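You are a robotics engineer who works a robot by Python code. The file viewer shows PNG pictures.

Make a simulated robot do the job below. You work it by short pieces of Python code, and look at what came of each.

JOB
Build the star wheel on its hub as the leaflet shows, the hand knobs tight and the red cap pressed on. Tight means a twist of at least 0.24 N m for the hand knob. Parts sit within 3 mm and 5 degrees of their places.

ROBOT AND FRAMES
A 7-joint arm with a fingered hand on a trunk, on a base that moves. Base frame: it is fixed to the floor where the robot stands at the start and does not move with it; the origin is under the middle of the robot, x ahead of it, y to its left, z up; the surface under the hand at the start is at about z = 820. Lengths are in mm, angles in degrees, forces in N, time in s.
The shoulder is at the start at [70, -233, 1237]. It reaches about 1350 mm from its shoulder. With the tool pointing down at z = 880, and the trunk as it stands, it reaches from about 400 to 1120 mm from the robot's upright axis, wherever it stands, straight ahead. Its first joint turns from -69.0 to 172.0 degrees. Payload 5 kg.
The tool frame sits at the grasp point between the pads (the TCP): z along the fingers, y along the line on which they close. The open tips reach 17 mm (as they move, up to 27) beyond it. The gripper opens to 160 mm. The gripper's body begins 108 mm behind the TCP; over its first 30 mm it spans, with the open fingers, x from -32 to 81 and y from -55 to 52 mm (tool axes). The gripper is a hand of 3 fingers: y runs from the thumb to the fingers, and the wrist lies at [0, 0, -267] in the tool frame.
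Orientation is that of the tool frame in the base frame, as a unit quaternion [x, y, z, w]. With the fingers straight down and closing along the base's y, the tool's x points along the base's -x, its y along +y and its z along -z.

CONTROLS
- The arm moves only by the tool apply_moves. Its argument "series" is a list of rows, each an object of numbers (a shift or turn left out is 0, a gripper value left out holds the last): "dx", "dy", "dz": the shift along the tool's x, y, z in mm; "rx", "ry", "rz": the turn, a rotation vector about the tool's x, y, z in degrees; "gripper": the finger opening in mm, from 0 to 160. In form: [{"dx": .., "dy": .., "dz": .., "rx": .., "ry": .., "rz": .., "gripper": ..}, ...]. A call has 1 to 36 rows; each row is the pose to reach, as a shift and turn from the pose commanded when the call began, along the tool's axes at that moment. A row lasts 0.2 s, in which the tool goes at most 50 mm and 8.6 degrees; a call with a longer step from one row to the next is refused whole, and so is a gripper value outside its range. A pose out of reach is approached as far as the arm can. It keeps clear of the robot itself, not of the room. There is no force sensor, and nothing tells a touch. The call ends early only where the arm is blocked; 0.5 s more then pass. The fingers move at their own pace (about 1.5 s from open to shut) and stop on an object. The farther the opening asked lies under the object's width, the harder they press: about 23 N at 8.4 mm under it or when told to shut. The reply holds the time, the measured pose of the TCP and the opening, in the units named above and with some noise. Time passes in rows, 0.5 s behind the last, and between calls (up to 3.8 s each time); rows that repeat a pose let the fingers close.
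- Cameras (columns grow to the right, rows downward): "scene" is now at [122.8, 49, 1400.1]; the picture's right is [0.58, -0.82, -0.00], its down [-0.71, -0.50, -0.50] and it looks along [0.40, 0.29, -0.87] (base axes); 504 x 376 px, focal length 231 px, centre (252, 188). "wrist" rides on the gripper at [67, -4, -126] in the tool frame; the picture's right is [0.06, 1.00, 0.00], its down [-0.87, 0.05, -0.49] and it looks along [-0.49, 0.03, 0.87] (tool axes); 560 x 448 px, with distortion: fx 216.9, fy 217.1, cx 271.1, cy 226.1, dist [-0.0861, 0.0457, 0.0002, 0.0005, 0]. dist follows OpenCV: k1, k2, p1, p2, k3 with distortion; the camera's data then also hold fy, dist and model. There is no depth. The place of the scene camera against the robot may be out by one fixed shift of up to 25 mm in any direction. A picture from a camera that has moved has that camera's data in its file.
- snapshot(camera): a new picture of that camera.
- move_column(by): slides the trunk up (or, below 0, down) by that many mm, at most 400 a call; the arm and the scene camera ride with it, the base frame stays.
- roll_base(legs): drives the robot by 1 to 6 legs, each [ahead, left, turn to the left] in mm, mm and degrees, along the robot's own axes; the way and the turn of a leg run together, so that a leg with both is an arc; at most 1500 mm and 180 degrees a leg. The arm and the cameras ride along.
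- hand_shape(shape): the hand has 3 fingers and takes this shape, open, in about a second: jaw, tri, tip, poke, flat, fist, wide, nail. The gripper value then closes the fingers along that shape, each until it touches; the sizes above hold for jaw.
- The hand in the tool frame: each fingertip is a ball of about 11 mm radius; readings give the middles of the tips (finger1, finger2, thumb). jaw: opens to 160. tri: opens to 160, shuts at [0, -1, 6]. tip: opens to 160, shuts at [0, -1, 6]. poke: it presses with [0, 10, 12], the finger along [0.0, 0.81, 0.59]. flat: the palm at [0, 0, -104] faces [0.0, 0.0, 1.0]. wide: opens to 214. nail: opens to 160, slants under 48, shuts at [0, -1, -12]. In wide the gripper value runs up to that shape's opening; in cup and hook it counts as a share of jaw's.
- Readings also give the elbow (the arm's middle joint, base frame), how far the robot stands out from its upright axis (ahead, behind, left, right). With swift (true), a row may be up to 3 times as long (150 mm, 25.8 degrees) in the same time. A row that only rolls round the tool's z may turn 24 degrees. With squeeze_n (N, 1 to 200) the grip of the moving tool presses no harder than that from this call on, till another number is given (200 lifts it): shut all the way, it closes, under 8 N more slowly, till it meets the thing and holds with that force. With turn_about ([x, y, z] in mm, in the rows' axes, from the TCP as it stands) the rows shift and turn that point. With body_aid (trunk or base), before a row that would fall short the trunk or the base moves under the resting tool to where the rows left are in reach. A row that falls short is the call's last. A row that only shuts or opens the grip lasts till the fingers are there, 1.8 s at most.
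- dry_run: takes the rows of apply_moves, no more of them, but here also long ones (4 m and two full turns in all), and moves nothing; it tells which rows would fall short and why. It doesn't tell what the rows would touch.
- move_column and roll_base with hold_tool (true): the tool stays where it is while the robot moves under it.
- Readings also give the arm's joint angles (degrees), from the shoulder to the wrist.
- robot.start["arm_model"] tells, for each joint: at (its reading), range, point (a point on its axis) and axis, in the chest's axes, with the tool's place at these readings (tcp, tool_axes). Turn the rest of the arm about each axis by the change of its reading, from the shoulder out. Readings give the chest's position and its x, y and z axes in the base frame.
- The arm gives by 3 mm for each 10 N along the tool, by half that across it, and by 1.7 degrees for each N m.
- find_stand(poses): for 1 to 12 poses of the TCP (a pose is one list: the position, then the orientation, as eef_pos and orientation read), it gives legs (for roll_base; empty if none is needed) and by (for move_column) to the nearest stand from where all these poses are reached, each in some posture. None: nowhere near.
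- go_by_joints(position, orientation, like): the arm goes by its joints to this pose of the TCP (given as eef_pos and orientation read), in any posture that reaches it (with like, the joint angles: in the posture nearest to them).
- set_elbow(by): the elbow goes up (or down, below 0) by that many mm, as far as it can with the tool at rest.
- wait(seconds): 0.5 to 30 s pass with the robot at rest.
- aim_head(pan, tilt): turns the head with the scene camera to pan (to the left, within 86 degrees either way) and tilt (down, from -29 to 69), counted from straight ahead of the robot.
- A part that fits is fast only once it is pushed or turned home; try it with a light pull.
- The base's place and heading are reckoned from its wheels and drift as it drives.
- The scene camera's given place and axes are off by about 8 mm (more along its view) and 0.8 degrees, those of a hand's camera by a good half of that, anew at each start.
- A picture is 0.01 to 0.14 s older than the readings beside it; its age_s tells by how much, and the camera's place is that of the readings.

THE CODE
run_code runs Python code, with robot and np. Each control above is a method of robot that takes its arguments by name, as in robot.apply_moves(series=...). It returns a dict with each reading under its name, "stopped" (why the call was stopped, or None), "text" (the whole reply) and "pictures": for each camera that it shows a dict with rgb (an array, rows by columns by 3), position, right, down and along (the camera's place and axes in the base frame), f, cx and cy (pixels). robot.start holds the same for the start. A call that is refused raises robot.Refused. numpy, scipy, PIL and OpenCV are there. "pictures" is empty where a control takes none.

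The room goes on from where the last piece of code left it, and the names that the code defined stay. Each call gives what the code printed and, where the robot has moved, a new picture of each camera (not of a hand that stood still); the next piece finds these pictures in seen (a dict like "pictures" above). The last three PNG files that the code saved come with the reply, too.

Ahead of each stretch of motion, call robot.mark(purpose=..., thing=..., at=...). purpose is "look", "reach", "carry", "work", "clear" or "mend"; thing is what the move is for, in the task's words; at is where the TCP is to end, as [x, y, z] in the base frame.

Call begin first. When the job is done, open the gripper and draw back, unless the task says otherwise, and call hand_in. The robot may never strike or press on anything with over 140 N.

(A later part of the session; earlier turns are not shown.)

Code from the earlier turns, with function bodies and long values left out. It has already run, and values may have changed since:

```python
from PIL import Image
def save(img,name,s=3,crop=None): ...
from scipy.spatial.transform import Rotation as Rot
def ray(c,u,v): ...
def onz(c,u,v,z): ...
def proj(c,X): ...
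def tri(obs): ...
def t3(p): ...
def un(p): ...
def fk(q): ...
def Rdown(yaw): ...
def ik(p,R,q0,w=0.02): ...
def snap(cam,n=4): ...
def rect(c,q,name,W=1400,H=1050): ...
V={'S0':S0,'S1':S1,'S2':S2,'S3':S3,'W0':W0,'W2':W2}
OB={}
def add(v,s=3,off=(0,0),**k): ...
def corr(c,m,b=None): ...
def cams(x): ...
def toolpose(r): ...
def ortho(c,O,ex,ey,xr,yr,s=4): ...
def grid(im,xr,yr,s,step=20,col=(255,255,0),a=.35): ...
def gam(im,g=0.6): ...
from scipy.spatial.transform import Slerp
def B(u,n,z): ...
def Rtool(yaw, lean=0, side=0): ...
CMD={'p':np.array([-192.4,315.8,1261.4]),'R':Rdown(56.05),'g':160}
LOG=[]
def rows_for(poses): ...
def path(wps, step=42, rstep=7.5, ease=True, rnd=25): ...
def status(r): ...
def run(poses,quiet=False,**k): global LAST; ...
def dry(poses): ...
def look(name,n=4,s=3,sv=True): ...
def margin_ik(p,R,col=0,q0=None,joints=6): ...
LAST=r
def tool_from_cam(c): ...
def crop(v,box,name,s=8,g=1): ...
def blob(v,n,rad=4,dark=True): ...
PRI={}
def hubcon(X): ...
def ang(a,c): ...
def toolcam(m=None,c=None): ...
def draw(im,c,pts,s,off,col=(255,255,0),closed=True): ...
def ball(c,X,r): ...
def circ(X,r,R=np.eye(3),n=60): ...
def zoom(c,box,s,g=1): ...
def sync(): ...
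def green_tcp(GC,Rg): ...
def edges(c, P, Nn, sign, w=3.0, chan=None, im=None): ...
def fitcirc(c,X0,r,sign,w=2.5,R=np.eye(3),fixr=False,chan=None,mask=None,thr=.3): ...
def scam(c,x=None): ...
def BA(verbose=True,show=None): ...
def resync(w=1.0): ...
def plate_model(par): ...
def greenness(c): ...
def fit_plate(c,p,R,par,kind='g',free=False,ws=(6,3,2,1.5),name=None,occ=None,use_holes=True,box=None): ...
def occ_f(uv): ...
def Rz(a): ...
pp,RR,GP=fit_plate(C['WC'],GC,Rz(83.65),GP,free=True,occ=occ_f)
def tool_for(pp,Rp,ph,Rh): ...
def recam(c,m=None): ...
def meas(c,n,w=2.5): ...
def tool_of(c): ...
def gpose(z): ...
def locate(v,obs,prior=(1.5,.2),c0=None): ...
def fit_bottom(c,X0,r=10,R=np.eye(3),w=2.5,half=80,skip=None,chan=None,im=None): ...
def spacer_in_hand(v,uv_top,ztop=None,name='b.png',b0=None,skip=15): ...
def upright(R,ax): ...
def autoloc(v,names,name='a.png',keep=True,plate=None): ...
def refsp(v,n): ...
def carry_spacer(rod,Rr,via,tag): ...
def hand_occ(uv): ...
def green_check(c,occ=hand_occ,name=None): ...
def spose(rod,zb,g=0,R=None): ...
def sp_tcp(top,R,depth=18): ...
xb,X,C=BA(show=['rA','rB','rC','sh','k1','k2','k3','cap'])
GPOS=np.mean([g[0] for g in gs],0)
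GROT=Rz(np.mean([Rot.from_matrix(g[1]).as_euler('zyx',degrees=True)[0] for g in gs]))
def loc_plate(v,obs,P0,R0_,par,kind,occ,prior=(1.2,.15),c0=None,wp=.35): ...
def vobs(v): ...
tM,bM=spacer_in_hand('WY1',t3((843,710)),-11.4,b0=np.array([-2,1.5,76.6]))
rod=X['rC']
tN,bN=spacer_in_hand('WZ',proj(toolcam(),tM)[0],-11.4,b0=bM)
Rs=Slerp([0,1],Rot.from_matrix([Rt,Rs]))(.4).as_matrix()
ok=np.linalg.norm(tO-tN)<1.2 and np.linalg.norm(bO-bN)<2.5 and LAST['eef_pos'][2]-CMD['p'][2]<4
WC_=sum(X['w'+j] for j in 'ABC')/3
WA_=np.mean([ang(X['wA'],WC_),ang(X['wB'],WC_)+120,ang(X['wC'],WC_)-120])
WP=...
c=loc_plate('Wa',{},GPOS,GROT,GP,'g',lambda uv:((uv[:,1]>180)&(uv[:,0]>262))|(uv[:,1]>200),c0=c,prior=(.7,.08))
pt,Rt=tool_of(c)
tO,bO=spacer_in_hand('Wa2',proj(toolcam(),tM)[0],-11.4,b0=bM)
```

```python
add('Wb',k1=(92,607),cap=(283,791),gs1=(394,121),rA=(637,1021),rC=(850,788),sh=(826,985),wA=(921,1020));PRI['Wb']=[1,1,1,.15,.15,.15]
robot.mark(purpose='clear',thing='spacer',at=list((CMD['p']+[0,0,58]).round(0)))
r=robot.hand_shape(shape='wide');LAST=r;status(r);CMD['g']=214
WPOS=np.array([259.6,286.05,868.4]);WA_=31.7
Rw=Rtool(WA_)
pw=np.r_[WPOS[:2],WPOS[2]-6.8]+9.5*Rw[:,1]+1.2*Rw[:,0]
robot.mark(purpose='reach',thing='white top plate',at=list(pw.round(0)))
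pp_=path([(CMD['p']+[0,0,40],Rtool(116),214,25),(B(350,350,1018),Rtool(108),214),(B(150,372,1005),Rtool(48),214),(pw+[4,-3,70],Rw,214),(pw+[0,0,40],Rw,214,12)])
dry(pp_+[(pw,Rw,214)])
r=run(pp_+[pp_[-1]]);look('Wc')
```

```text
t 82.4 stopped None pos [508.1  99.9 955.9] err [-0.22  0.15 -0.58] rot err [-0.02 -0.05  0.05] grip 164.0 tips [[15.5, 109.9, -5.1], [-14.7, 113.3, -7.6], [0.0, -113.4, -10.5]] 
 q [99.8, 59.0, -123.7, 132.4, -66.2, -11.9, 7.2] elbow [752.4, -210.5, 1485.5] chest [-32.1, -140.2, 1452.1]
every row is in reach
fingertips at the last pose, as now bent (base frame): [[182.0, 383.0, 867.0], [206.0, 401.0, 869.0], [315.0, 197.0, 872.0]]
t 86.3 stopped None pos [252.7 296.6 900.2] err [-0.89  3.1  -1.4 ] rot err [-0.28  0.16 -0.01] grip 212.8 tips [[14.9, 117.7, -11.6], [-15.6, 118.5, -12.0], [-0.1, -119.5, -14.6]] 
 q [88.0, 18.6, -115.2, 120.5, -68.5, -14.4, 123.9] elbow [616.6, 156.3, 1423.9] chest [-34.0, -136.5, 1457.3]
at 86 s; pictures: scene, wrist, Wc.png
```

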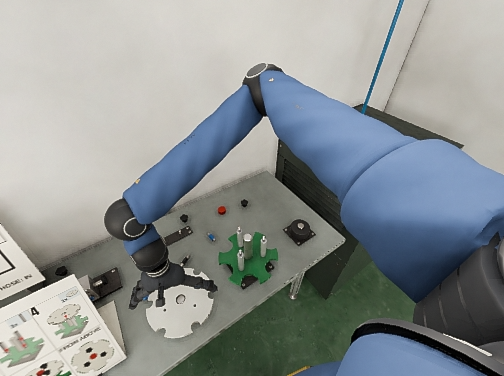

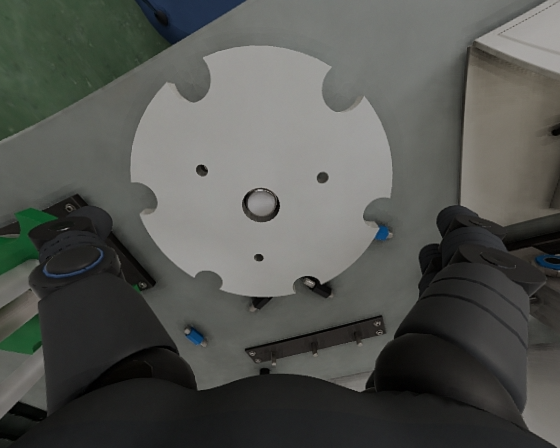

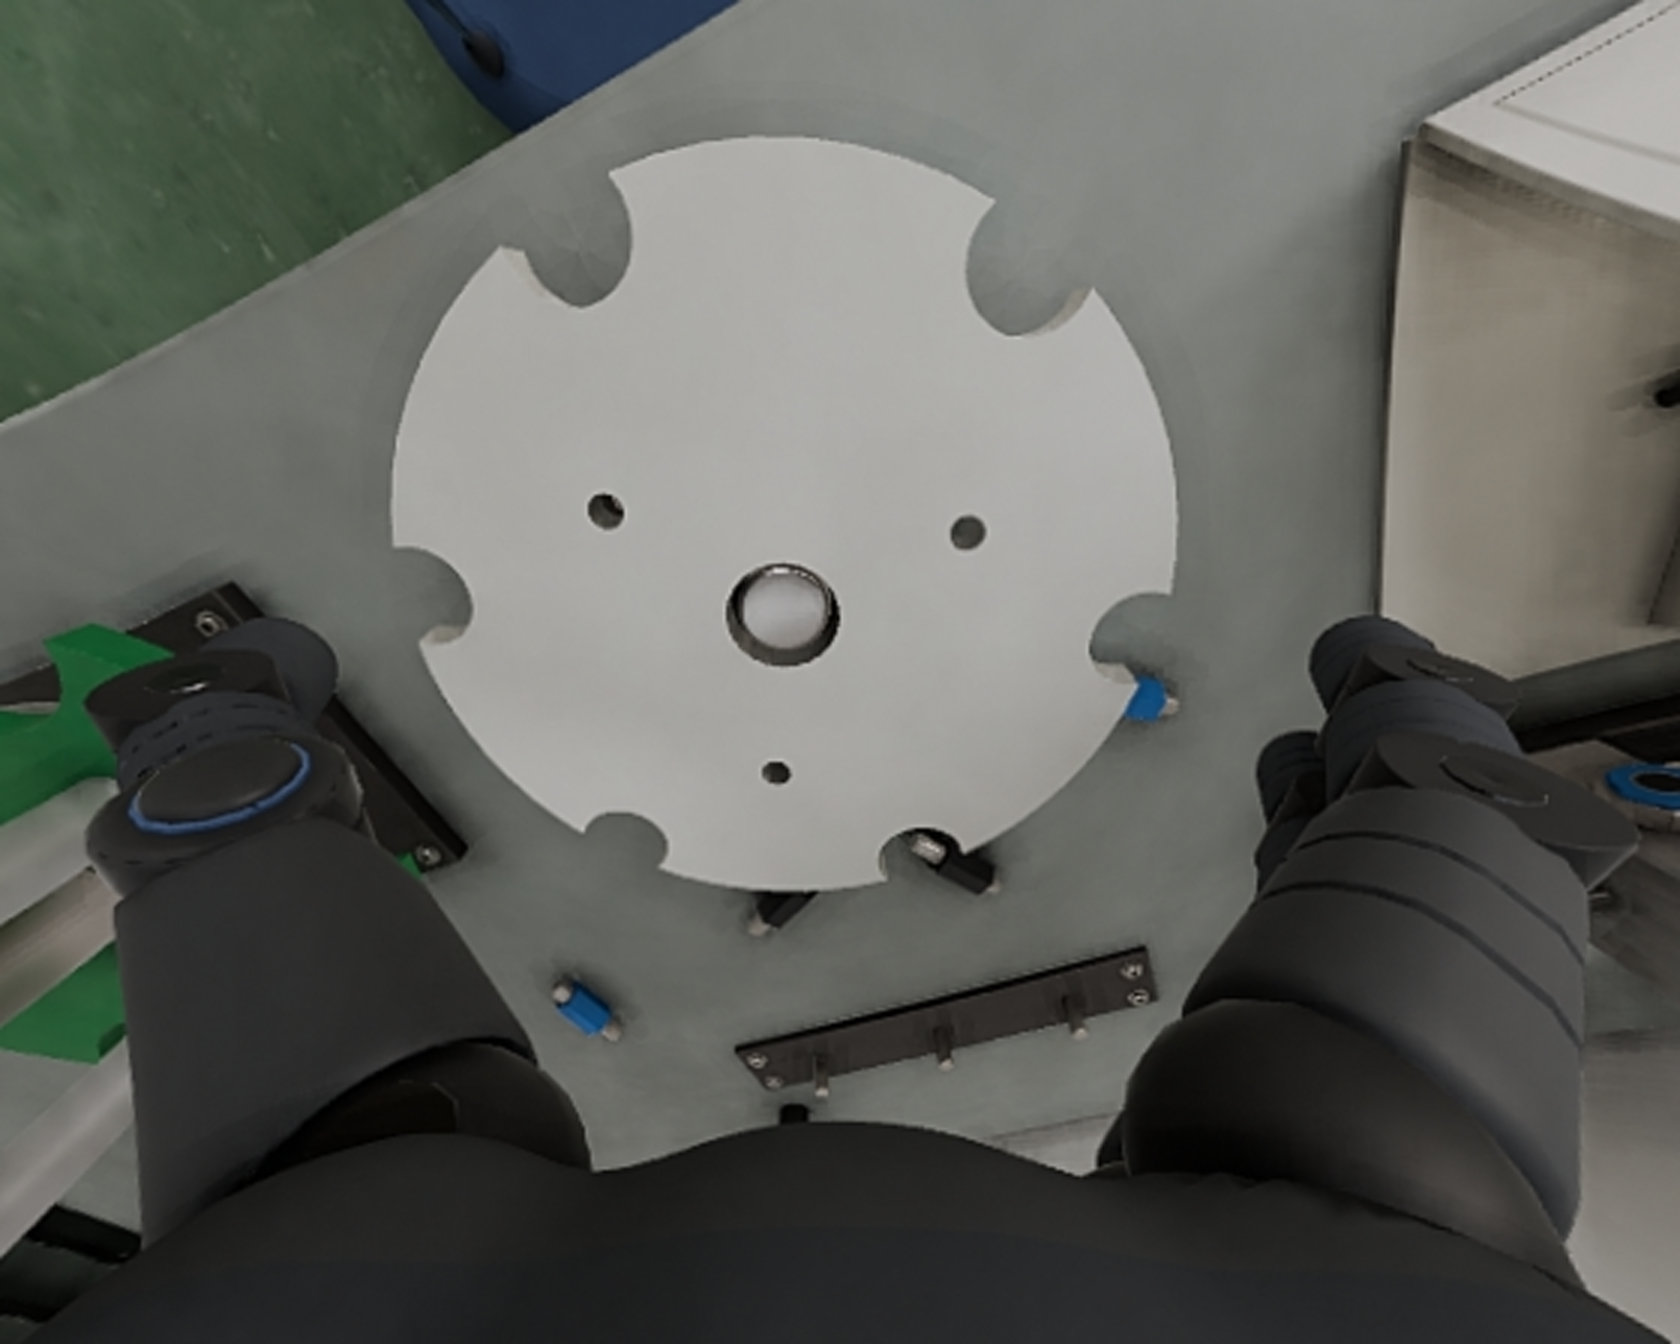

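```python
def occ_w(uv): return ((uv[:,0]<135)&(uv[:,1]>200))|((uv[:,0]>415)&(uv[:,1]>200))|(uv[:,1]>368)
pt,Rt=sync();tc=toolcam(c=V['Wc'])
ph,Rh,WP2=fit_plate(tc,Rt.T@(WPOS-pt),Rt.T@Rz(WA_),WP,kind='w',occ=occ_w,name='a.png',free=True,box=(100,20,430,320))
print('in tool',ph,'world',pt+Rt@ph,Rot.from_matrix(Rt@Rh).as_euler('zyx',degrees=True),pt-CMD['p'])
Rt2=Rz(WA_)@Rh.T;pt2=WPOS-Rt2@ph;print(pt2-CMD['p'],np.degrees(Rot.from_matrix(Rt2@CMD['R'].T).as_rotvec()))
for tp in LAST['fingertips']: print(Rh.T@(np.array(tp)-ph))
ims=[]
for box in[(20,185,130,295),(405,185,515,295)]:
    im=zoom(V['Wc'],box,7,.55)
    for tp in LAST['fingertips']: draw(im,tc,ball(tc,np.array(tp),11),7,box[:2])
    ims.append(im)
Image.fromarray(np.hstack(ims)).save('b.png')
```

```text
fit n 273 med 0.097 par [104.91  99.89  14.32   4.47  15.26]
in tool [ -0.79 -10.9   31.7 ] world [258.37 287.19 867.3 ] [31.8  -0.1   0.18] [-1.59  2.64 -2.62]
[-0.29  1.61 -1.53] [-0.37  0.19  0.04]
[-15.52 128.75  42.93]
[ 14.98 129.58  43.13]
[  -0.32 -108.42   46.71]
at 86 s; pictures: a.png, b.png
```

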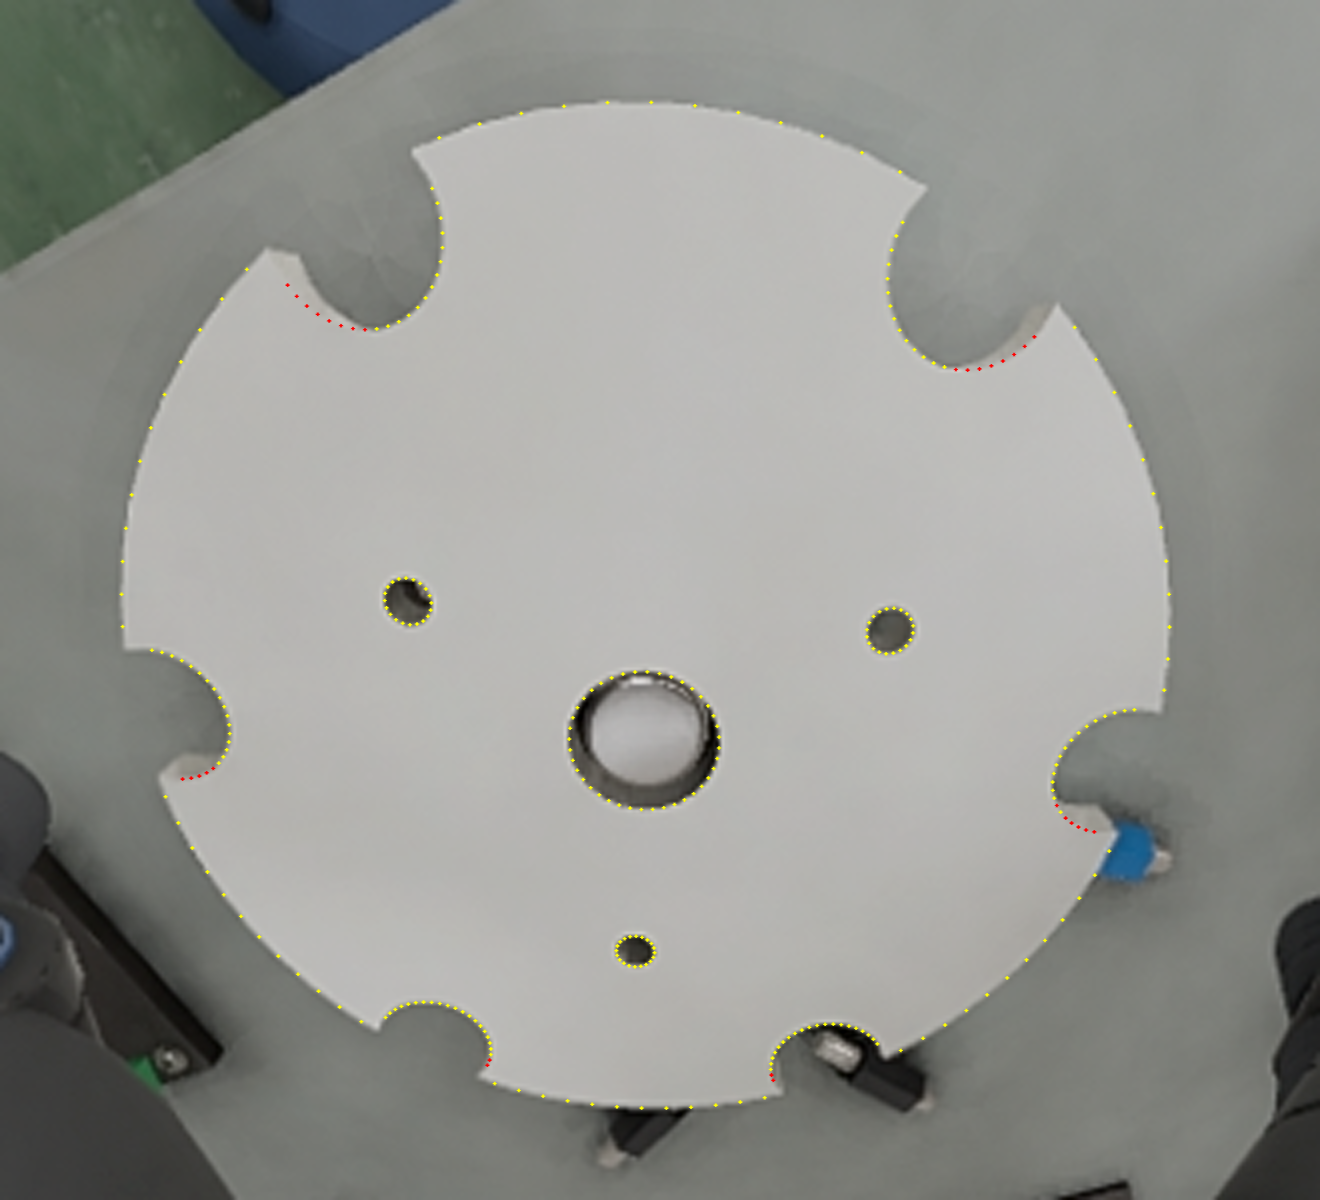

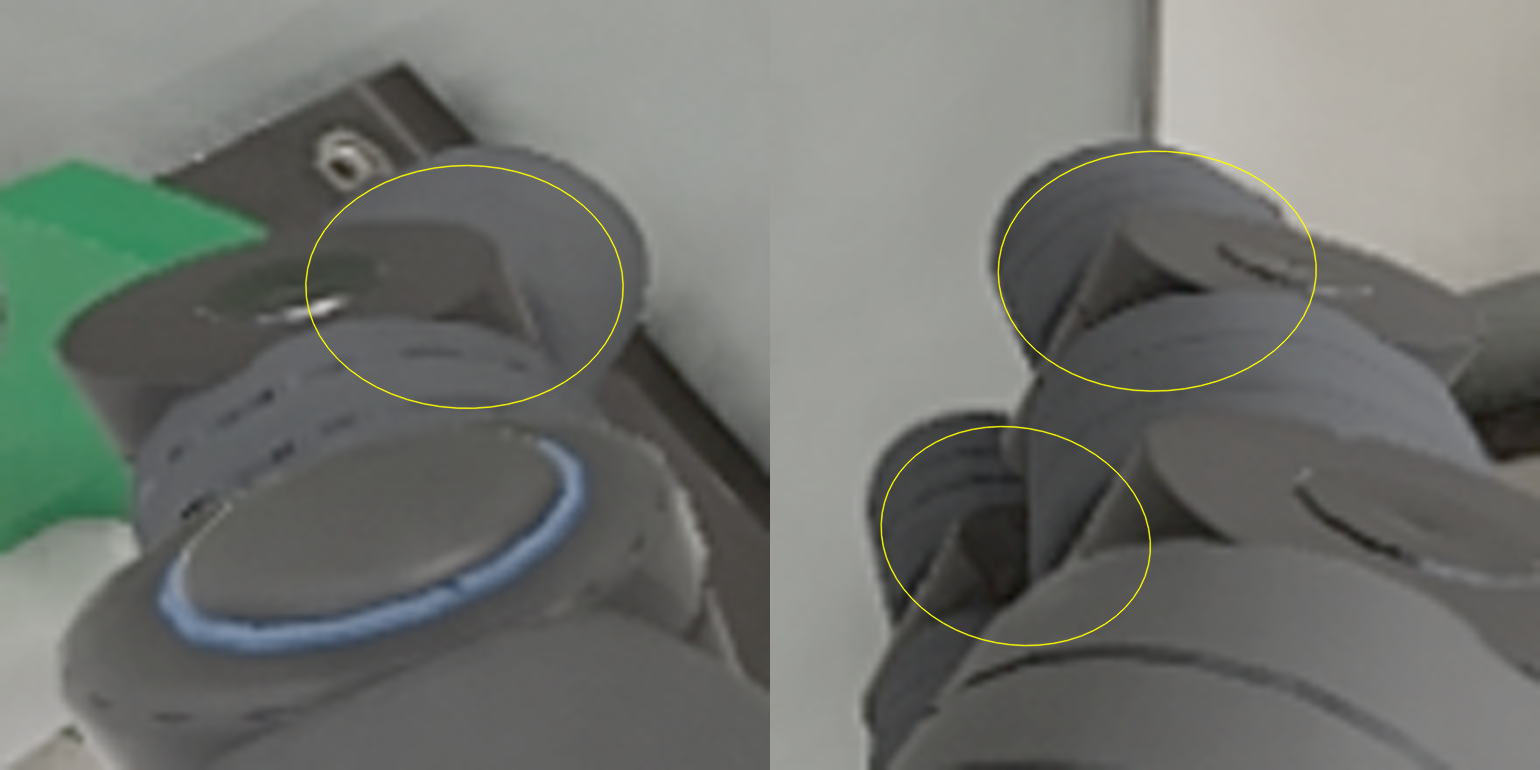

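```python
WP=WP2
CMD['p']=CMD['p']+[-.3,1.4,-1.5];CMD['R']=Rt2
pw=np.r_[WPOS[:2],WPOS[2]-9.8]+9.5*Rw[:,1]+0.6*Rw[:,0]
r=run([(pw+[0,0,30],Rw,214),(pw+[0,0,15],Rw,214),(pw+[0,0,5],Rw,214),(pw,Rw,214)]);look('Wd',sv=False)
pt,Rt=sync()
ph,Rh,_=fit_plate(toolcam(c=V['Wd']),Rt.T@(WPOS-pt),Rt.T@Rz(WA_),WP,kind='w',occ=occ_w)
tp=[Rh.T@(np.array(t)-ph) for t in LAST['fingertips']];print(ph,tp)
if abs(tp[2][0])<1.6 and abs(tp[0][0]+tp[1][0])<3.2 and -12.5<ph[2]<-7.5:
    r=run([(pw,Rw,200),(pw,Rw,160),(pw,Rw,160)]);look('We')
    ph,Rh,_=fit_plate(toolcam(c=V['We']),ph,Rh,WP,kind='w',occ=occ_w)
    print(ph,[Rh.T@(np.array(t)-ph) for t in LAST['fingertips']],Rot.from_matrix(sync()[1]@Rh).as_euler('zyx',degrees=True))
```

```text
t 87.4 stopped None pos [253.3 293.8 859.4] err [-0.8  -0.02  0.8 ] rot err [ 0.38 -0.49 -0.12] grip 212.8 tips [[14.9, 117.7, -11.6], [-15.6, 118.5, -12.0], [-0.1, -119.5, -14.6]] 
 q [84.7, 18.4, -116.8, 118.1, -67.1, -18.4, 121.8] elbow [613.7, 154.7, 1390.3] chest [-33.9, -136.9, 1457.3]
fit n 246 med 0.105 par [104.91  99.89  14.32   4.47  15.26]
[ 0.02 -8.7  -9.35] [array([-15.01, 126.38,   2.31]), array([ 15.48, 127.21,   2.96]), array([   0.18, -110.81,    5.09])]
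t 89.4 stopped None pos [255.  293.9 859.7] err [0.9  0.08 1.1 ] rot err [ 0.57 -0.32 -0.01] grip 194.3 tips [[15.6, 104.9, -2.9], [-14.6, 104.8, -3.9], [-0.6, -104.9, -3.5]] 
 q [84.7, 18.4, -116.8, 118.2, -67.0, -18.4, 121.8] elbow [616.4, 153.1, 1390.1] chest [-34.2, -137.0, 1457.3]
fit n 240 med 0.104 par [104.91  99.89  14.32   4.47  15.26]
[-0.09 -9.47 -8.47] [array([-15.8 , 114.37,  -5.19]), array([ 14.39, 114.31,  -3.95]), array([  0.68, -95.41,  -5.39])] [31.58 -0.16  0.06]
at 89 s; pictures: scene, wrist, We.png
```

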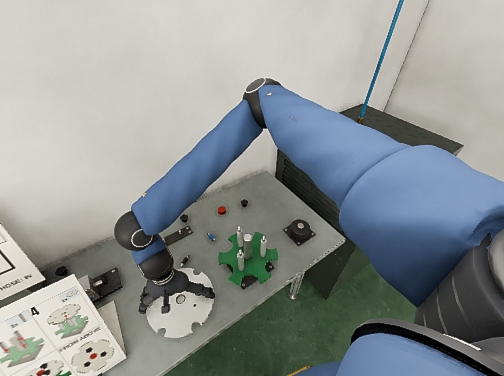

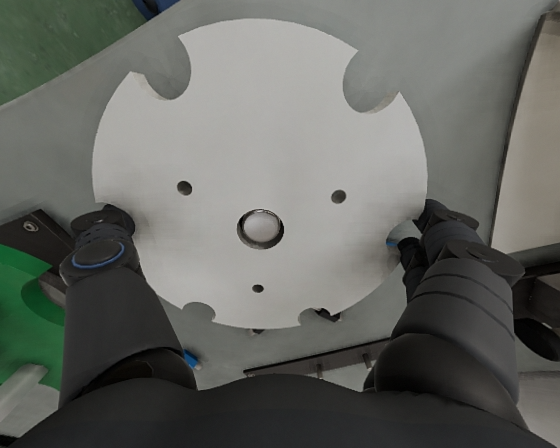

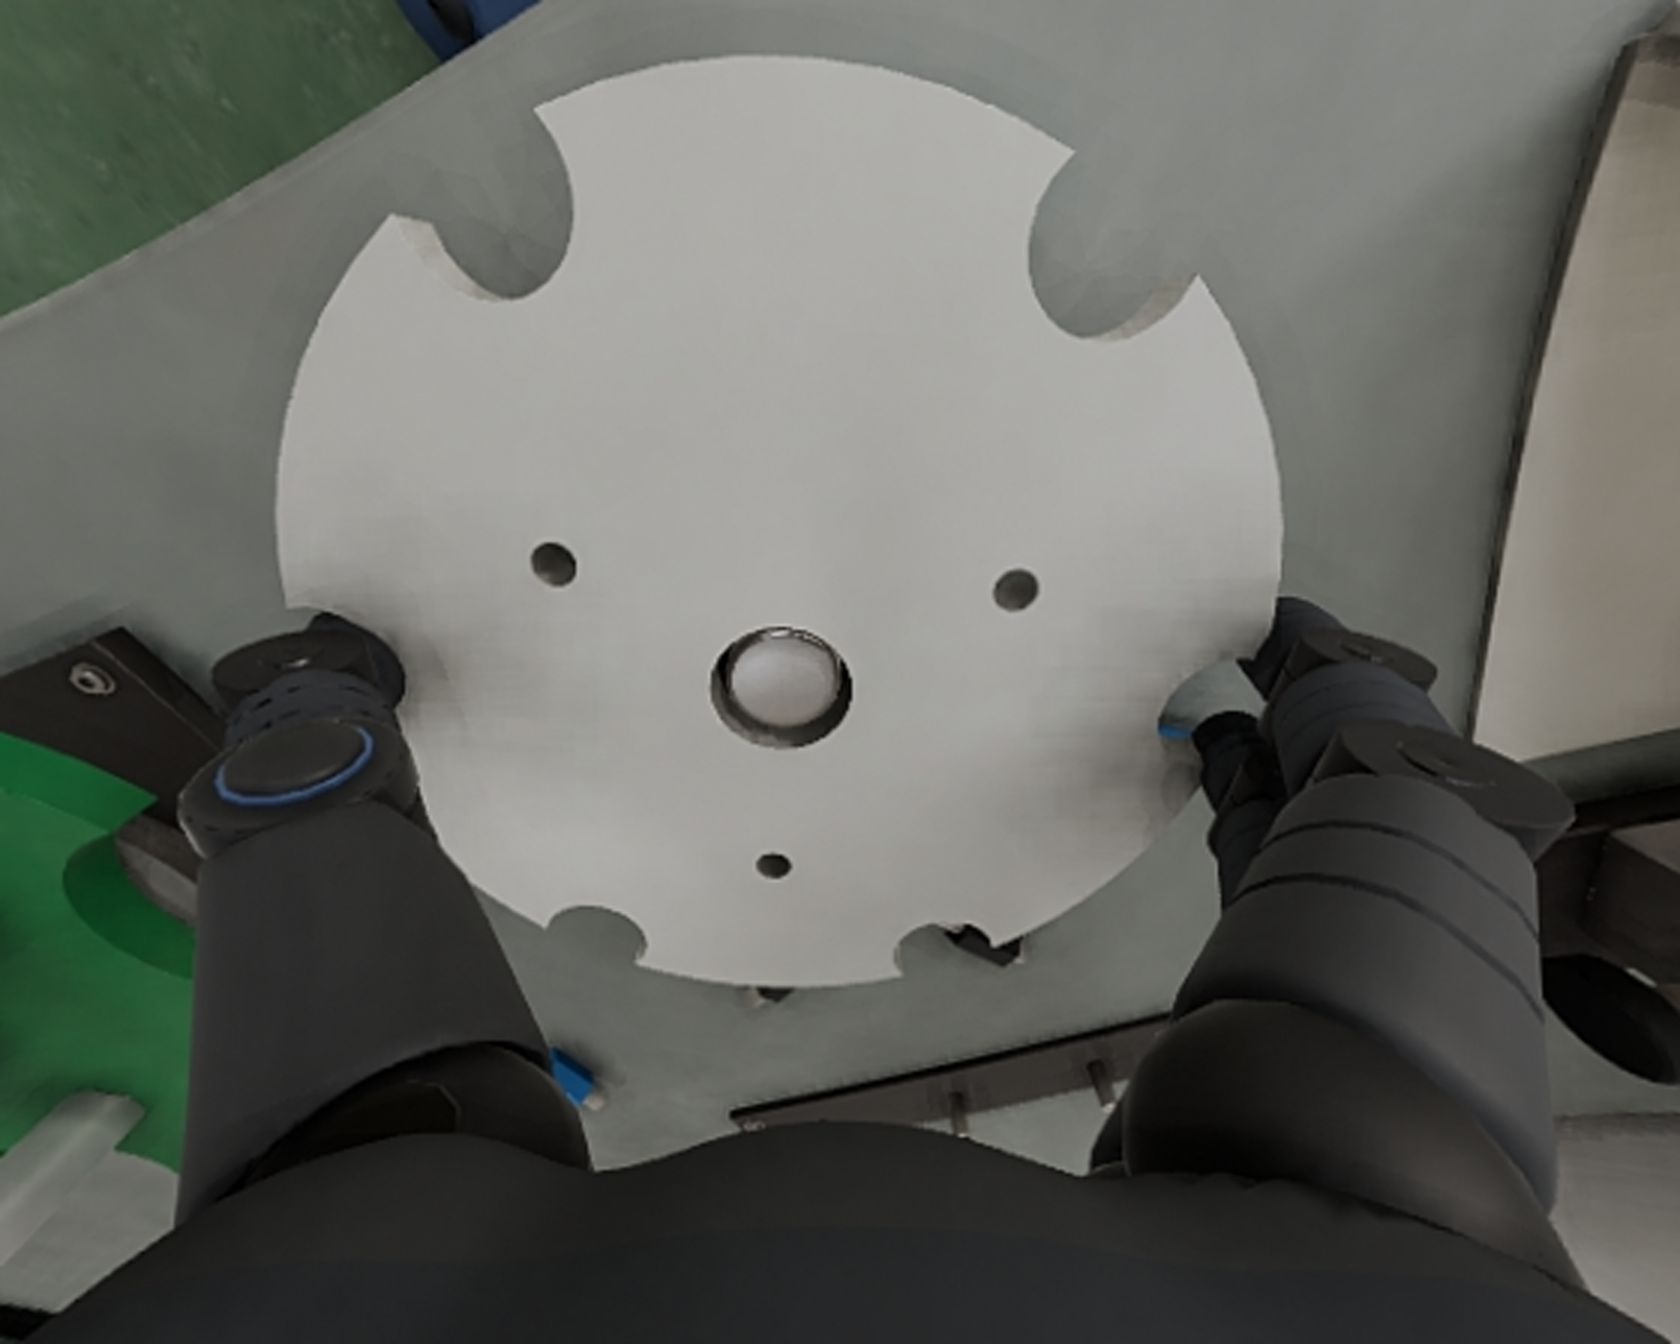

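```python
robot.mark(purpose='carry',thing='white top plate',at=[472,152,972])
r=run([(pw+[0,0,dz],Rw,160) for dz in(4,10,19,30)]);look('Wf',sv=False)
ph1,Rh1,_=fit_plate(toolcam(c=V['Wf']),ph,Rh,WP,kind='w',occ=occ_w,ws=(8,5,3,2,1.5),name='a.png')
d=ph1-ph;dr=np.degrees(Rot.from_matrix(Rh1@Rh.T).as_rotvec());print(d,dr)
if np.linalg.norm(d)<1.5 and np.linalg.norm(dr)<2:
    ph,Rh=ph1,Rh1
    HC=sum(X['r'+j] for j in 'ABC')/3;HXY=(HC[:2]+X['sh'][:2])/2;HA=np.mean([ang(X['rA'],HC),ang(X['rB'],HC)-120,ang(X['rC'],HC)+120])
    p1,R1=tool_for(np.r_[HXY,1032],Rz(HA),ph,Rh);p2,_=tool_for(np.r_[HXY,1016],Rz(HA),ph,Rh)
    pm=CMD['p']+0.2*(p1-CMD['p']);pm[2]=p1[2]-2
    Rm=Slerp([0,1],Rot.from_matrix([CMD['R'],R1]))(.3).as_matrix()
    pp_=path([(pm,Rm,160),(p1+(pm-p1)*[.04,.04,0],R1,160),(p2,R1,160,9)],step=34)
    r=run(pp_+[pp_[-1]]*2);look('Wg')
```

```text
t 90.8 stopped None pos [254.1 293.3 890.1] err [ 0.   -0.52  1.5 ] rot err [ 0.49 -0.46 -0.12] grip 194.3 tips [[15.6, 104.9, -2.9], [-15.4, 104.7, -3.7], [-0.6, -104.9, -3.5]] 
 q [86.7, 18.6, -115.8, 120.2, -68.3, -16.8, 123.7] elbow [615.8, 154.4, 1412.8] chest [-32.8, -136.8, 1460.4]
fit n 243 med 0.089 par [104.91  99.89  14.32   4.47  15.26]
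[-0.01 -0.17  0.48] [ 0.12 -0.21 -0.01]
t 94.3 stopped None pos [ 468.8  151.2 1010.1] err [-1.93 -0.97  2.04] rot err [ 0.05 -0.31 -0.15] grip 194.2 tips [[14.8, 103.3, -3.7], [-15.8, 104.0, -2.3], [-0.6, -104.9, -3.5]] 
 q [103.7, 50.1, -121.5, 134.1, -68.7, -8.7, 78.4] elbow [744.1, -127.2, 1532.2] chest [-31.2, -140.5, 1458.1]
at 94 s; pictures: scene, wrist, a.png, Wg.png
```

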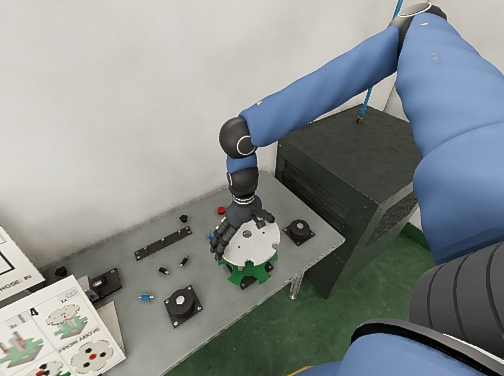

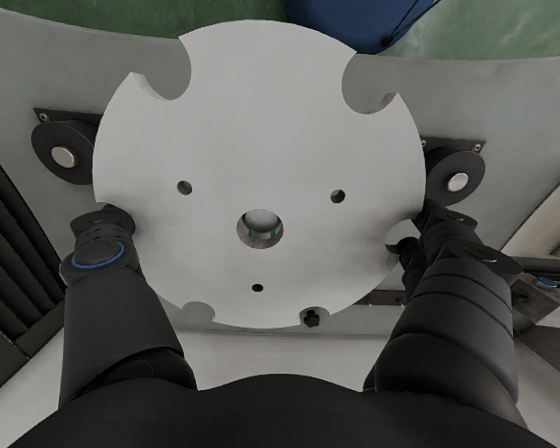

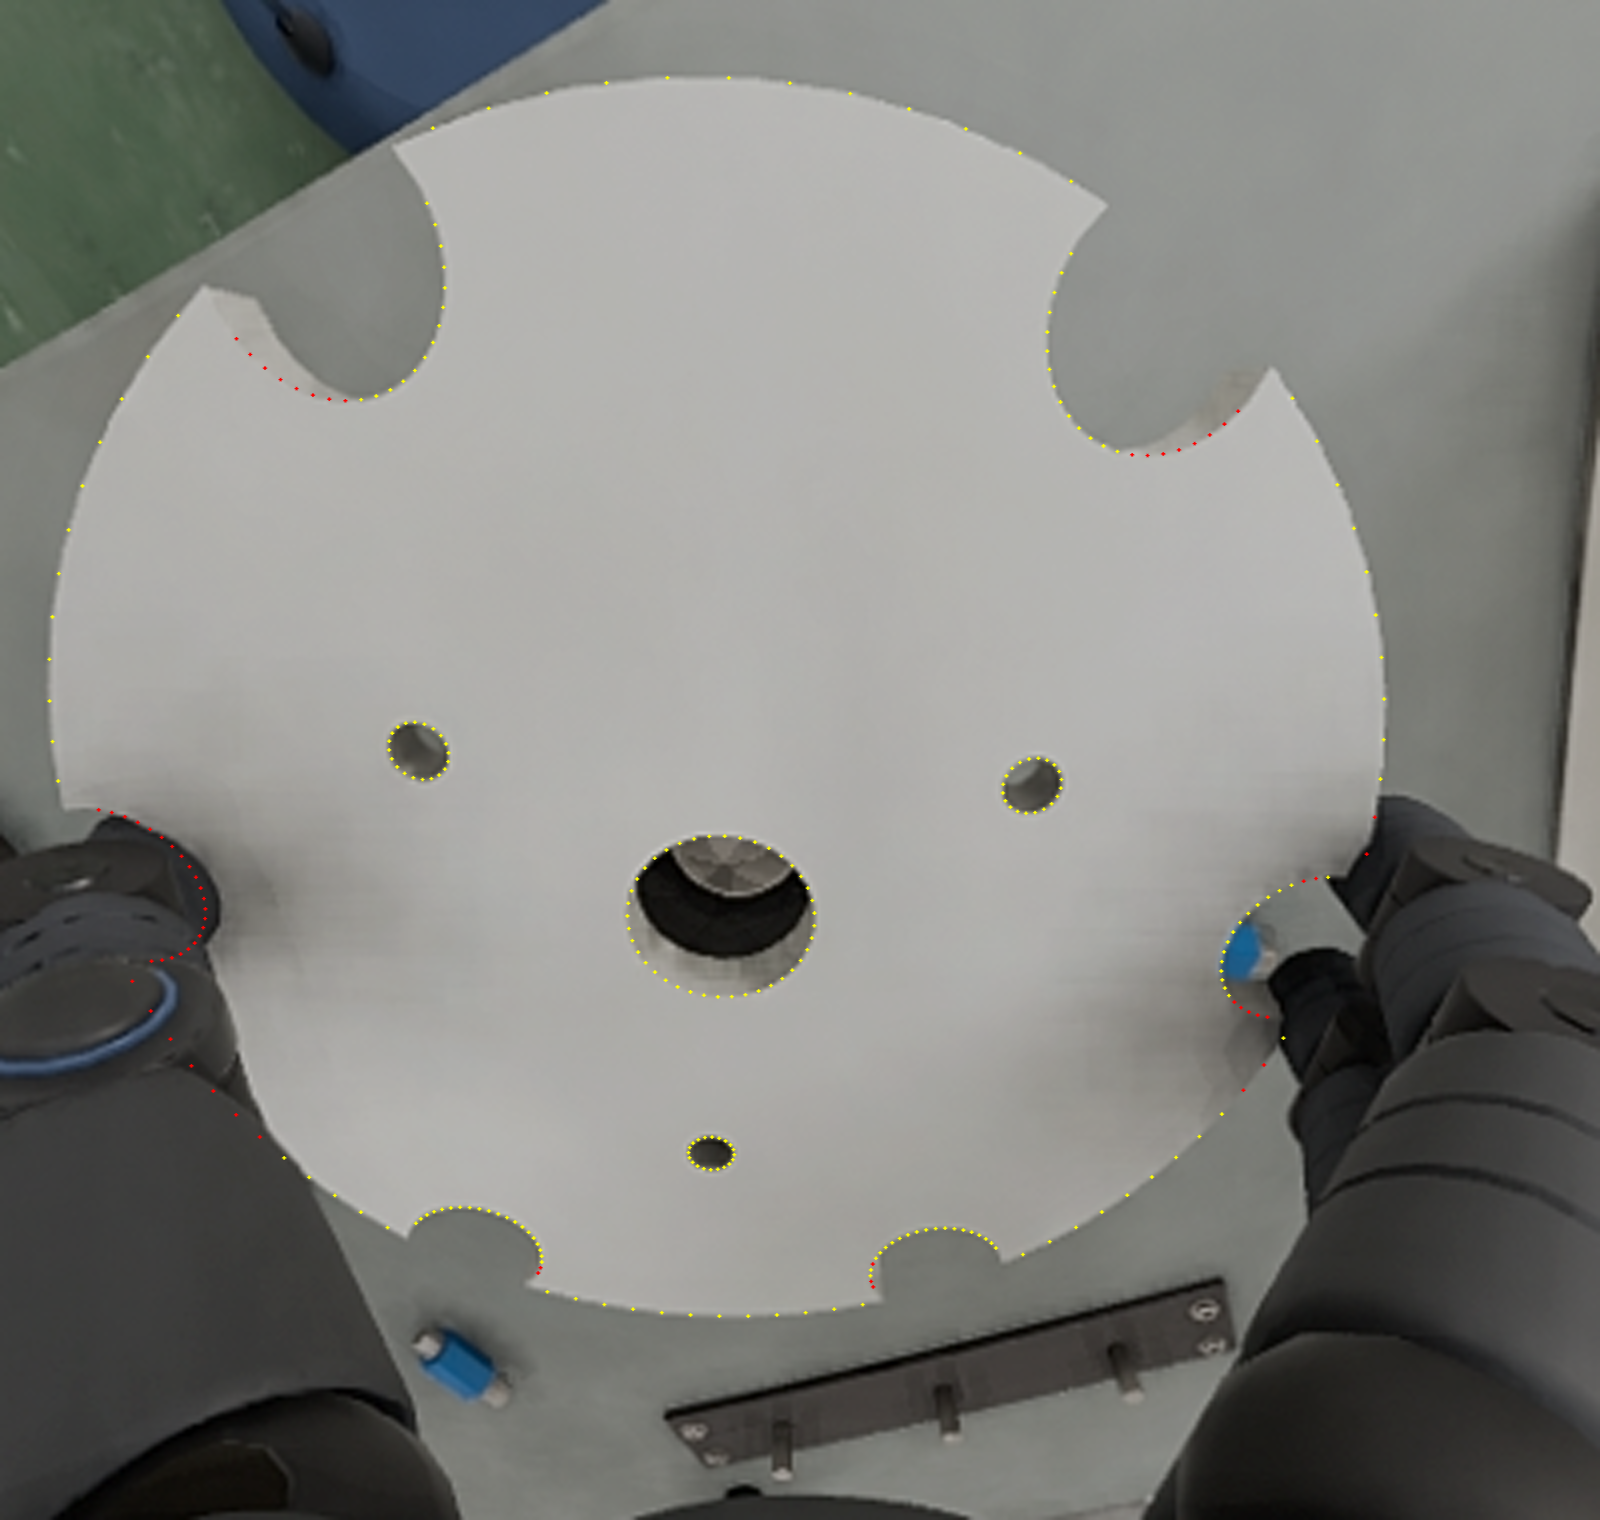

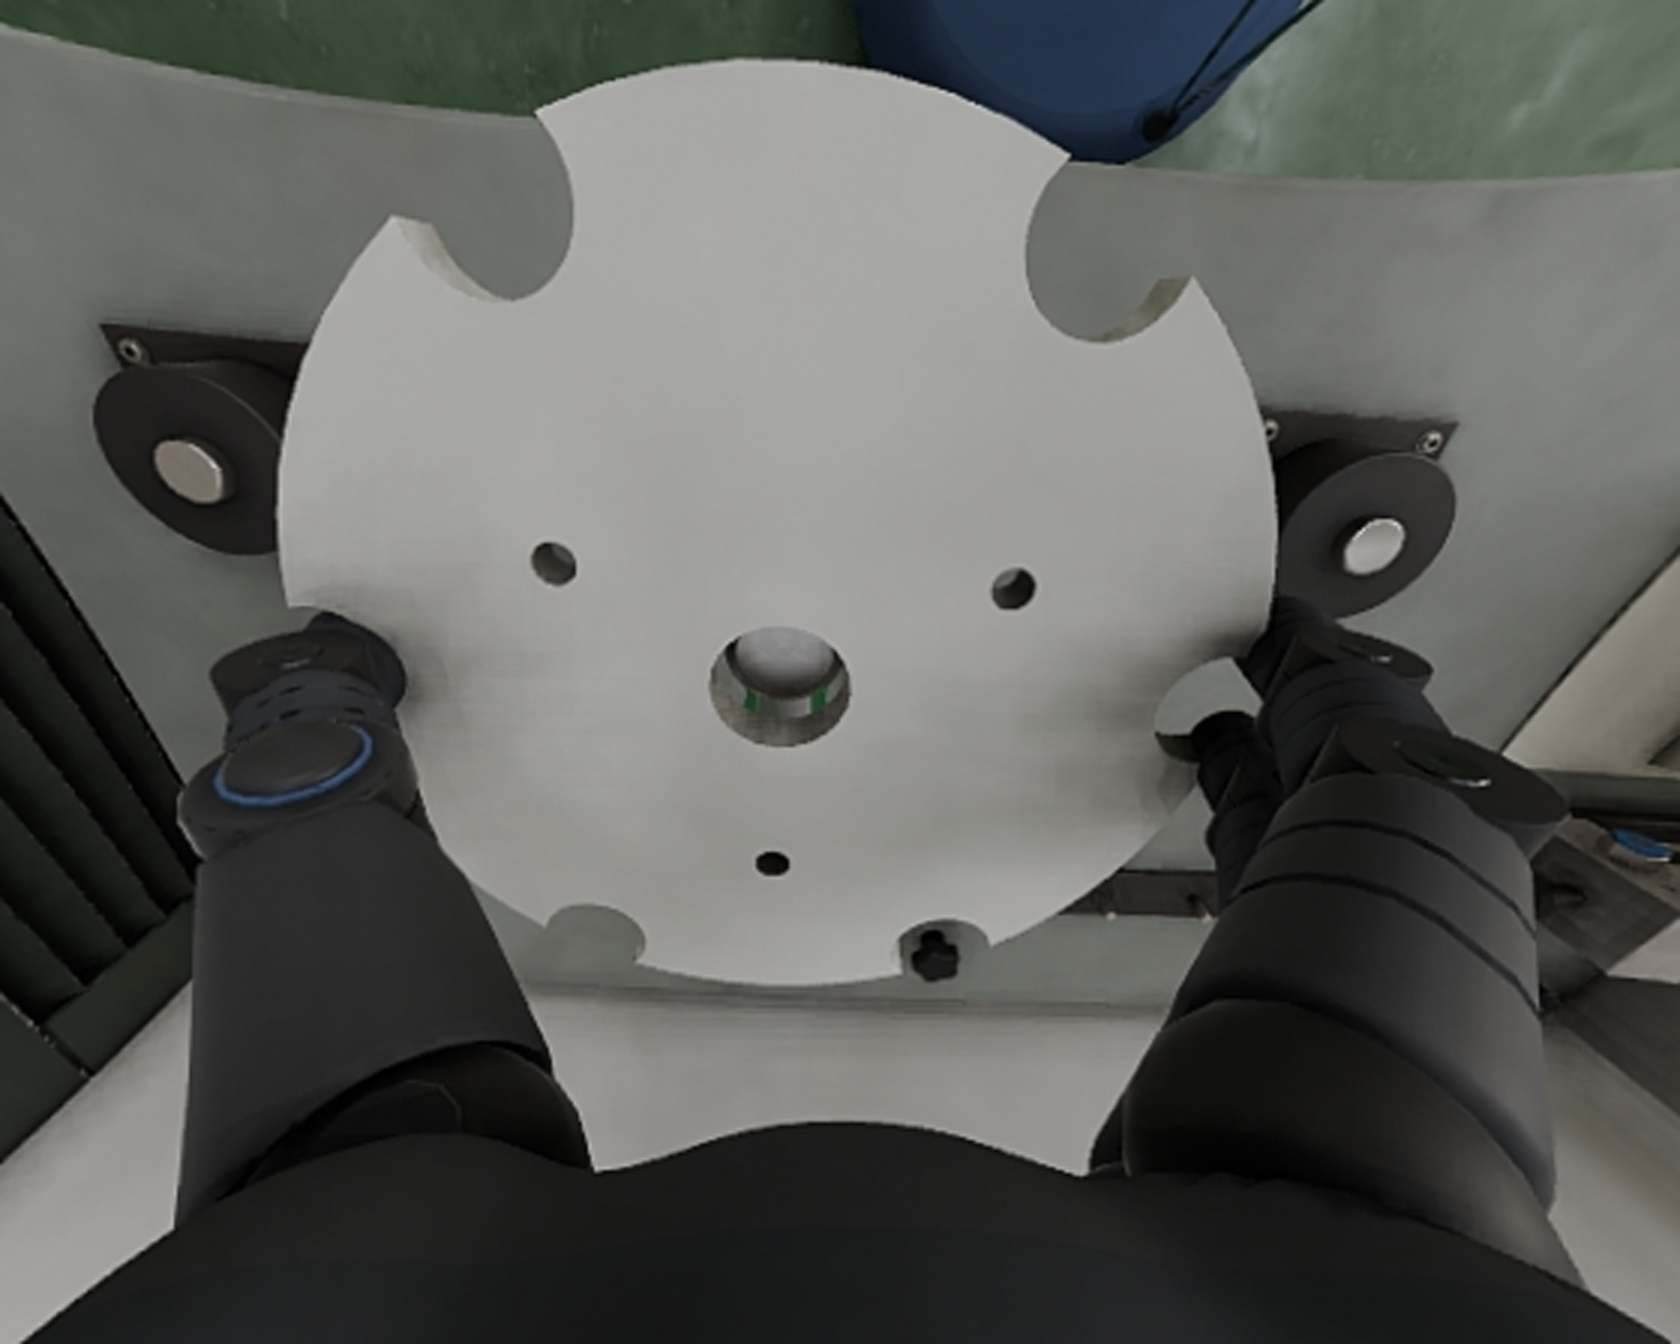

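```python
for v,n,p in[('WG','gp',(232,500)),('WH','gp',(197,506)),('WM','gp',(308,327)),('WN','gp',(268,320)),('WC','gp',(813,578)),('WB','gp',(337,314)),('WY1','gp',(540,32)),('Wg','gp',(187,471)),('WA','wp',(1092,387)),('WB','wp',(1449,490)),('WM','wp',(1338,405)),('Wg','wp',(1374,546)),('WG','wp',(1355,598)),('WH','wp',(1411,604))]:
    c=C[v] if v in C else recam(V[v])
    o=fitcirc(c,onz(c,*t3(p),867),12,-1,2);print(v,n,o[0],round(o[1],2),round(o[2],2))
    if o[2]<.4: OB[(v,n)]=tuple(o[3])
add('Wg',gs3=(130,350),k2=(936,962));PRI['Wg']=[1,1,1,.15,.15,.15]
xb,X,C=BA(show=['gp','wp','sh','gs3','k2'])
c=C['Wg'];box=(228,195,298,258);im=zoom(c,box,16,.8)
draw(im,c,circ(X['sh'],11.9),16,box[:2]);draw(im,c,circ(X['sh']-[0,0,3],14.9),16,box[:2],(255,0,0));Image.fromarray(im).save('b.png')
```

```text
WG gp [695.75   9.62 867.  ] 12.56 0.25
WH gp [695.39   9.96 867.  ] 12.54 0.3
WM gp [696.25   9.38 867.  ] 12.62 0.17
WN gp [696.14   9.1  867.  ] 12.65 0.23
WC gp [698.29   7.77 867.  ] 11.64 0.3
WB gp [697.02   9.36 867.  ] 12.17 0.36
WY1 gp [696.92   8.39 867.  ] 12.6 0.33
Wg gp [695.87   9.26 867.  ] 12.68 0.24
WA wp [260.03 285.14 867.  ] 11.93 0.2
WB wp [261.14 284.48 867.  ] 11.75 0.14
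WM wp [260.84 284.69 867.  ] 11.92 0.16
Wg wp [260.99 284.1  867.  ] 12.45 0.21
WG wp [260.79 284.26 867.  ] 11.83 0.18
WH wp [261.09 283.97 867.  ] 11.82 0.25
cost 149.53841427384592 scene [-8.71  9.21  8.63 -0.58 -0.43 -0.22] [ 1.62  6.51 -0.43] wrist [-1.65 -3.04 -6.49 -0.35 -0.1  -0.14] +- [0.46 1.31 2.33 0.06 0.06 0.07] base [-3.54  1.99  0.55]
W0 [ 0.15  0.92  0.03 -0.13  0.04 -0.02]
W2 [ 0.27  0.18 -0.56 -0.05 -0.06  0.08]
WA [-0.95 -1.56 -0.22  0.04  0.04 -0.02]
WB [ 0.18 -1.05  1.27  0.01  0.01 -0.12]
WC [-0.27 -0.1   0.63  0.03 -0.02  0.04]
WG [ 1.44  0.69 -0.08  0.06 -0.03 -0.05]
WH [ 0.14  0.93 -0.33 -0.02 -0.02 -0.05]
WI [-0.08  0.24 -0.35 -0.1   0.04 -0.04]
WK [0.04 0.64 0.32 0.06 0.04 0.13]
WL [ 0.08  0.67 -0.04 -0.05  0.02  0.03]
WM [-0.29  0.21 -0.85 -0.14  0.09  0.  ]
WN [-0.03  0.67  1.12  0.11 -0.02  0.02]
WP [-0.09  0.22  0.36  0.06 -0.11  0.03]
WQ [-1.22 -0.77  0.28 -0.04 -0.04  0.09]
WS1 [-0.16  0.12  0.86  0.    0.08 -0.03]
WT [ 0.9  -0.37  0.08  0.01  0.07 -0.03]
WW [ 0.68 -0.3  -1.25  0.04 -0.05  0.14]
WX [-0.17  0.7  -1.21 -0.01 -0.08 -0.06]
WY1 [ 0.1  -0.61 -0.47  0.15 -0.01  0.01]
WZ [ 0.04  0.01 -0.15  0.03 -0.   -0.02]
Wb [ 0.54 -1.56  0.06 -0.   -0.05 -0.03]
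Wg [-0.02 -0.07  0.1  -0.03  0.04  0.  ]
gp [698.04   8.73 865.12] [593.72 366.97 865.12] sd [0.7 0.6 2.7] {'WG': 0.1, 'WH': 0.3, 'WM': 0.1, 'WN': 0.3, 'WC': 0.1, 'WB': 0.2, 'WY1': 0.1, 'Wg': 0.1}
gs3 [709.1  -45.8  825.68] [631.29 325.94 825.68] sd [2.  1.3 3.7] {'WH': 0.2, 'WG': 0.1, 'WM': 0.1, 'WN': 0.5, 'Wg': 0.1}
k2 [557.31 490.67 841.69] [224.92 707.52 841.69] sd [0.8 0.7 2.8] {'W0': 0.3, 'WA': 0.4, 'WB': 0.2, 'WG': 0.7, 'WK': 1.4, 'WP': 0.7, 'WQ': 0.4, 'WW': 0.5, 'WX': 0.7, 'Wg': 0.2}
sh [478.52 147.14 999.38] [334.32 372.54 999.38] sd [0.5 0.5 2.7] {'WA': 0.1, 'WB': 0.1, 'WG': 0.2, 'WH': 0.3, 'WM': 0.2, 'WP': 0.2, 'Wb': 1.1}
wp [259.05 285.85 865.91] [ 74.79 378.39 865.91] sd [0.8 0.8 2.8] {'WA': 0.0, 'WB': 0.1, 'WM': 0.0, 'Wg': 0.0, 'WG': 0.1, 'WH': 0.1}
at 94 s; pictures: b.png
```

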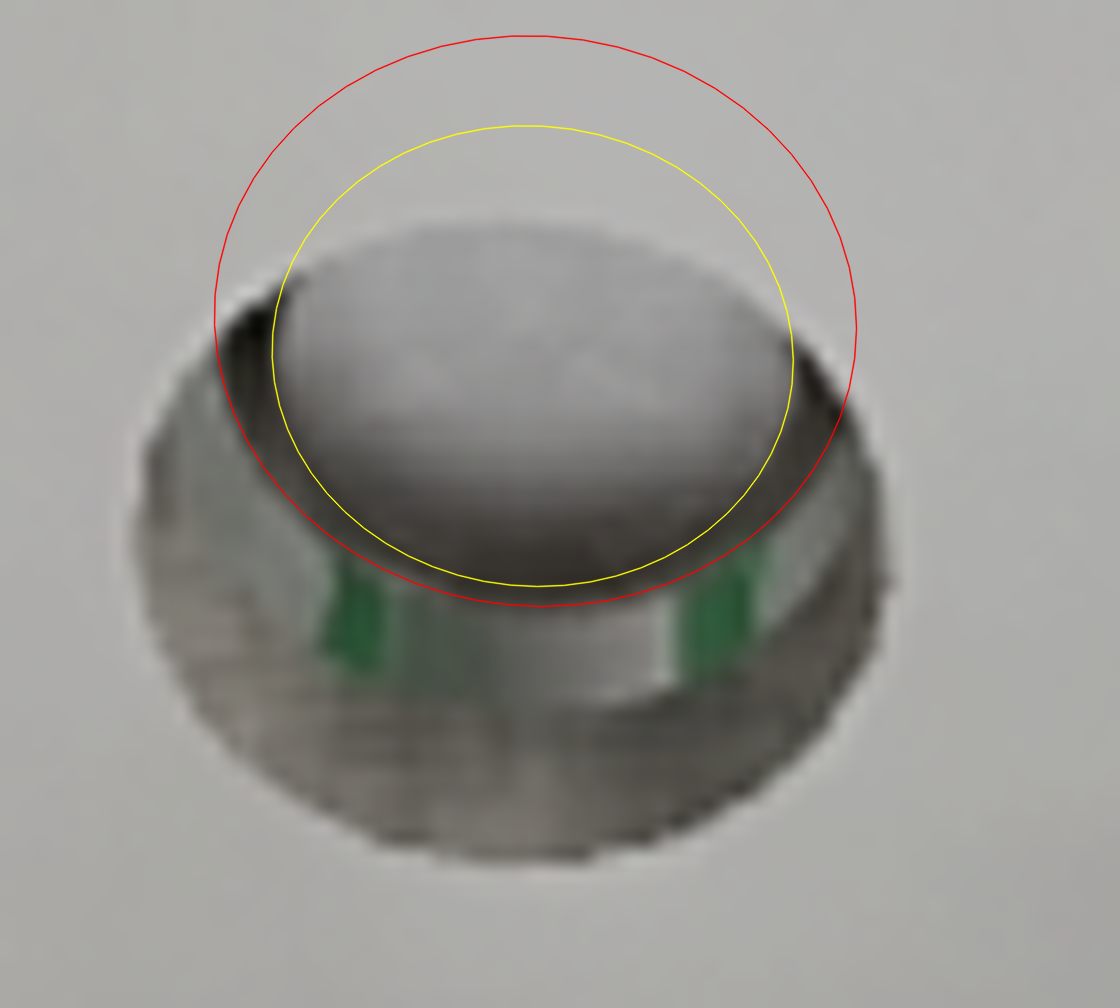

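```python
HC=sum(X['r'+j] for j in 'ABC')/3;HXY=(HC[:2]+X['sh'][:2])/2;HA=np.mean([ang(X['rA'],HC),ang(X['rB'],HC)-120,ang(X['rC'],HC)+120])
ph,Rh,_=fit_plate(toolcam(c=V['Wg']),ph,Rh,WP,kind='w',occ=occ_w,ws=(3,2,1.5))
pt,Rt=tool_of(C['Wg']);print(pt-CMD['p'],np.degrees(Rot.from_matrix(Rt@CMD['R'].T).as_rotvec()))
print('plate',pt+Rt@ph,Rot.from_matrix(Rt@Rh).as_euler('zyx',degrees=True),'hub',HXY,HA,HC[2])
CMD['p'],CMD['R']=pt,Rt
def wpose(z,g=160):
    p,R=tool_for(np.r_[HXY,z],Rz(HA),ph,Rh);return (p,R,g)
r=run([wpose(z) for z in(1016.5,1014,1011,1008.5,1006,1003.5,1000.5,997,993)]);look('Wh')
ph1,Rh1,_=fit_plate(toolcam(c=V['Wh']),ph,Rh,WP,kind='w',occ=occ_w,use_holes=False);print(ph1-ph,np.degrees(Rot.from_matrix(Rh1@Rh.T).as_rotvec()))
```

```text
fit n 229 med 0.113 par [104.91  99.89  14.32   4.47  15.26]
[-0.63 -0.77  1.39] [ 0.22 -0.39 -0.  ]
plate [ 478.02  146.36 1018.15] [57.67 -0.34  0.03] hub [478.58 147.27] 57.7183493277818 994.2507027863618
t 96.3 stopped None pos [471.1 151.6 984.8] err [ 0.5  -0.7   0.45] rot err [ 0.01 -0.06 -0.09] grip 192.9 tips [[14.8, 103.3, -3.7], [-15.8, 104.0, -2.3], [-0.6, -104.9, -3.5]] 
 q [101.1, 50.0, -122.0, 132.7, -67.4, -10.9, 76.9] elbow [743.0, -125.5, 1514.2] chest [-31.0, -140.2, 1458.1]
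fit n 129 med 0.118 par [104.91  99.89  14.32   4.47  15.26]
[-0.1   0.11  0.5 ] [0.14 1.09 0.06]
at 96 s; pictures: scene, wrist, Wh.png
```

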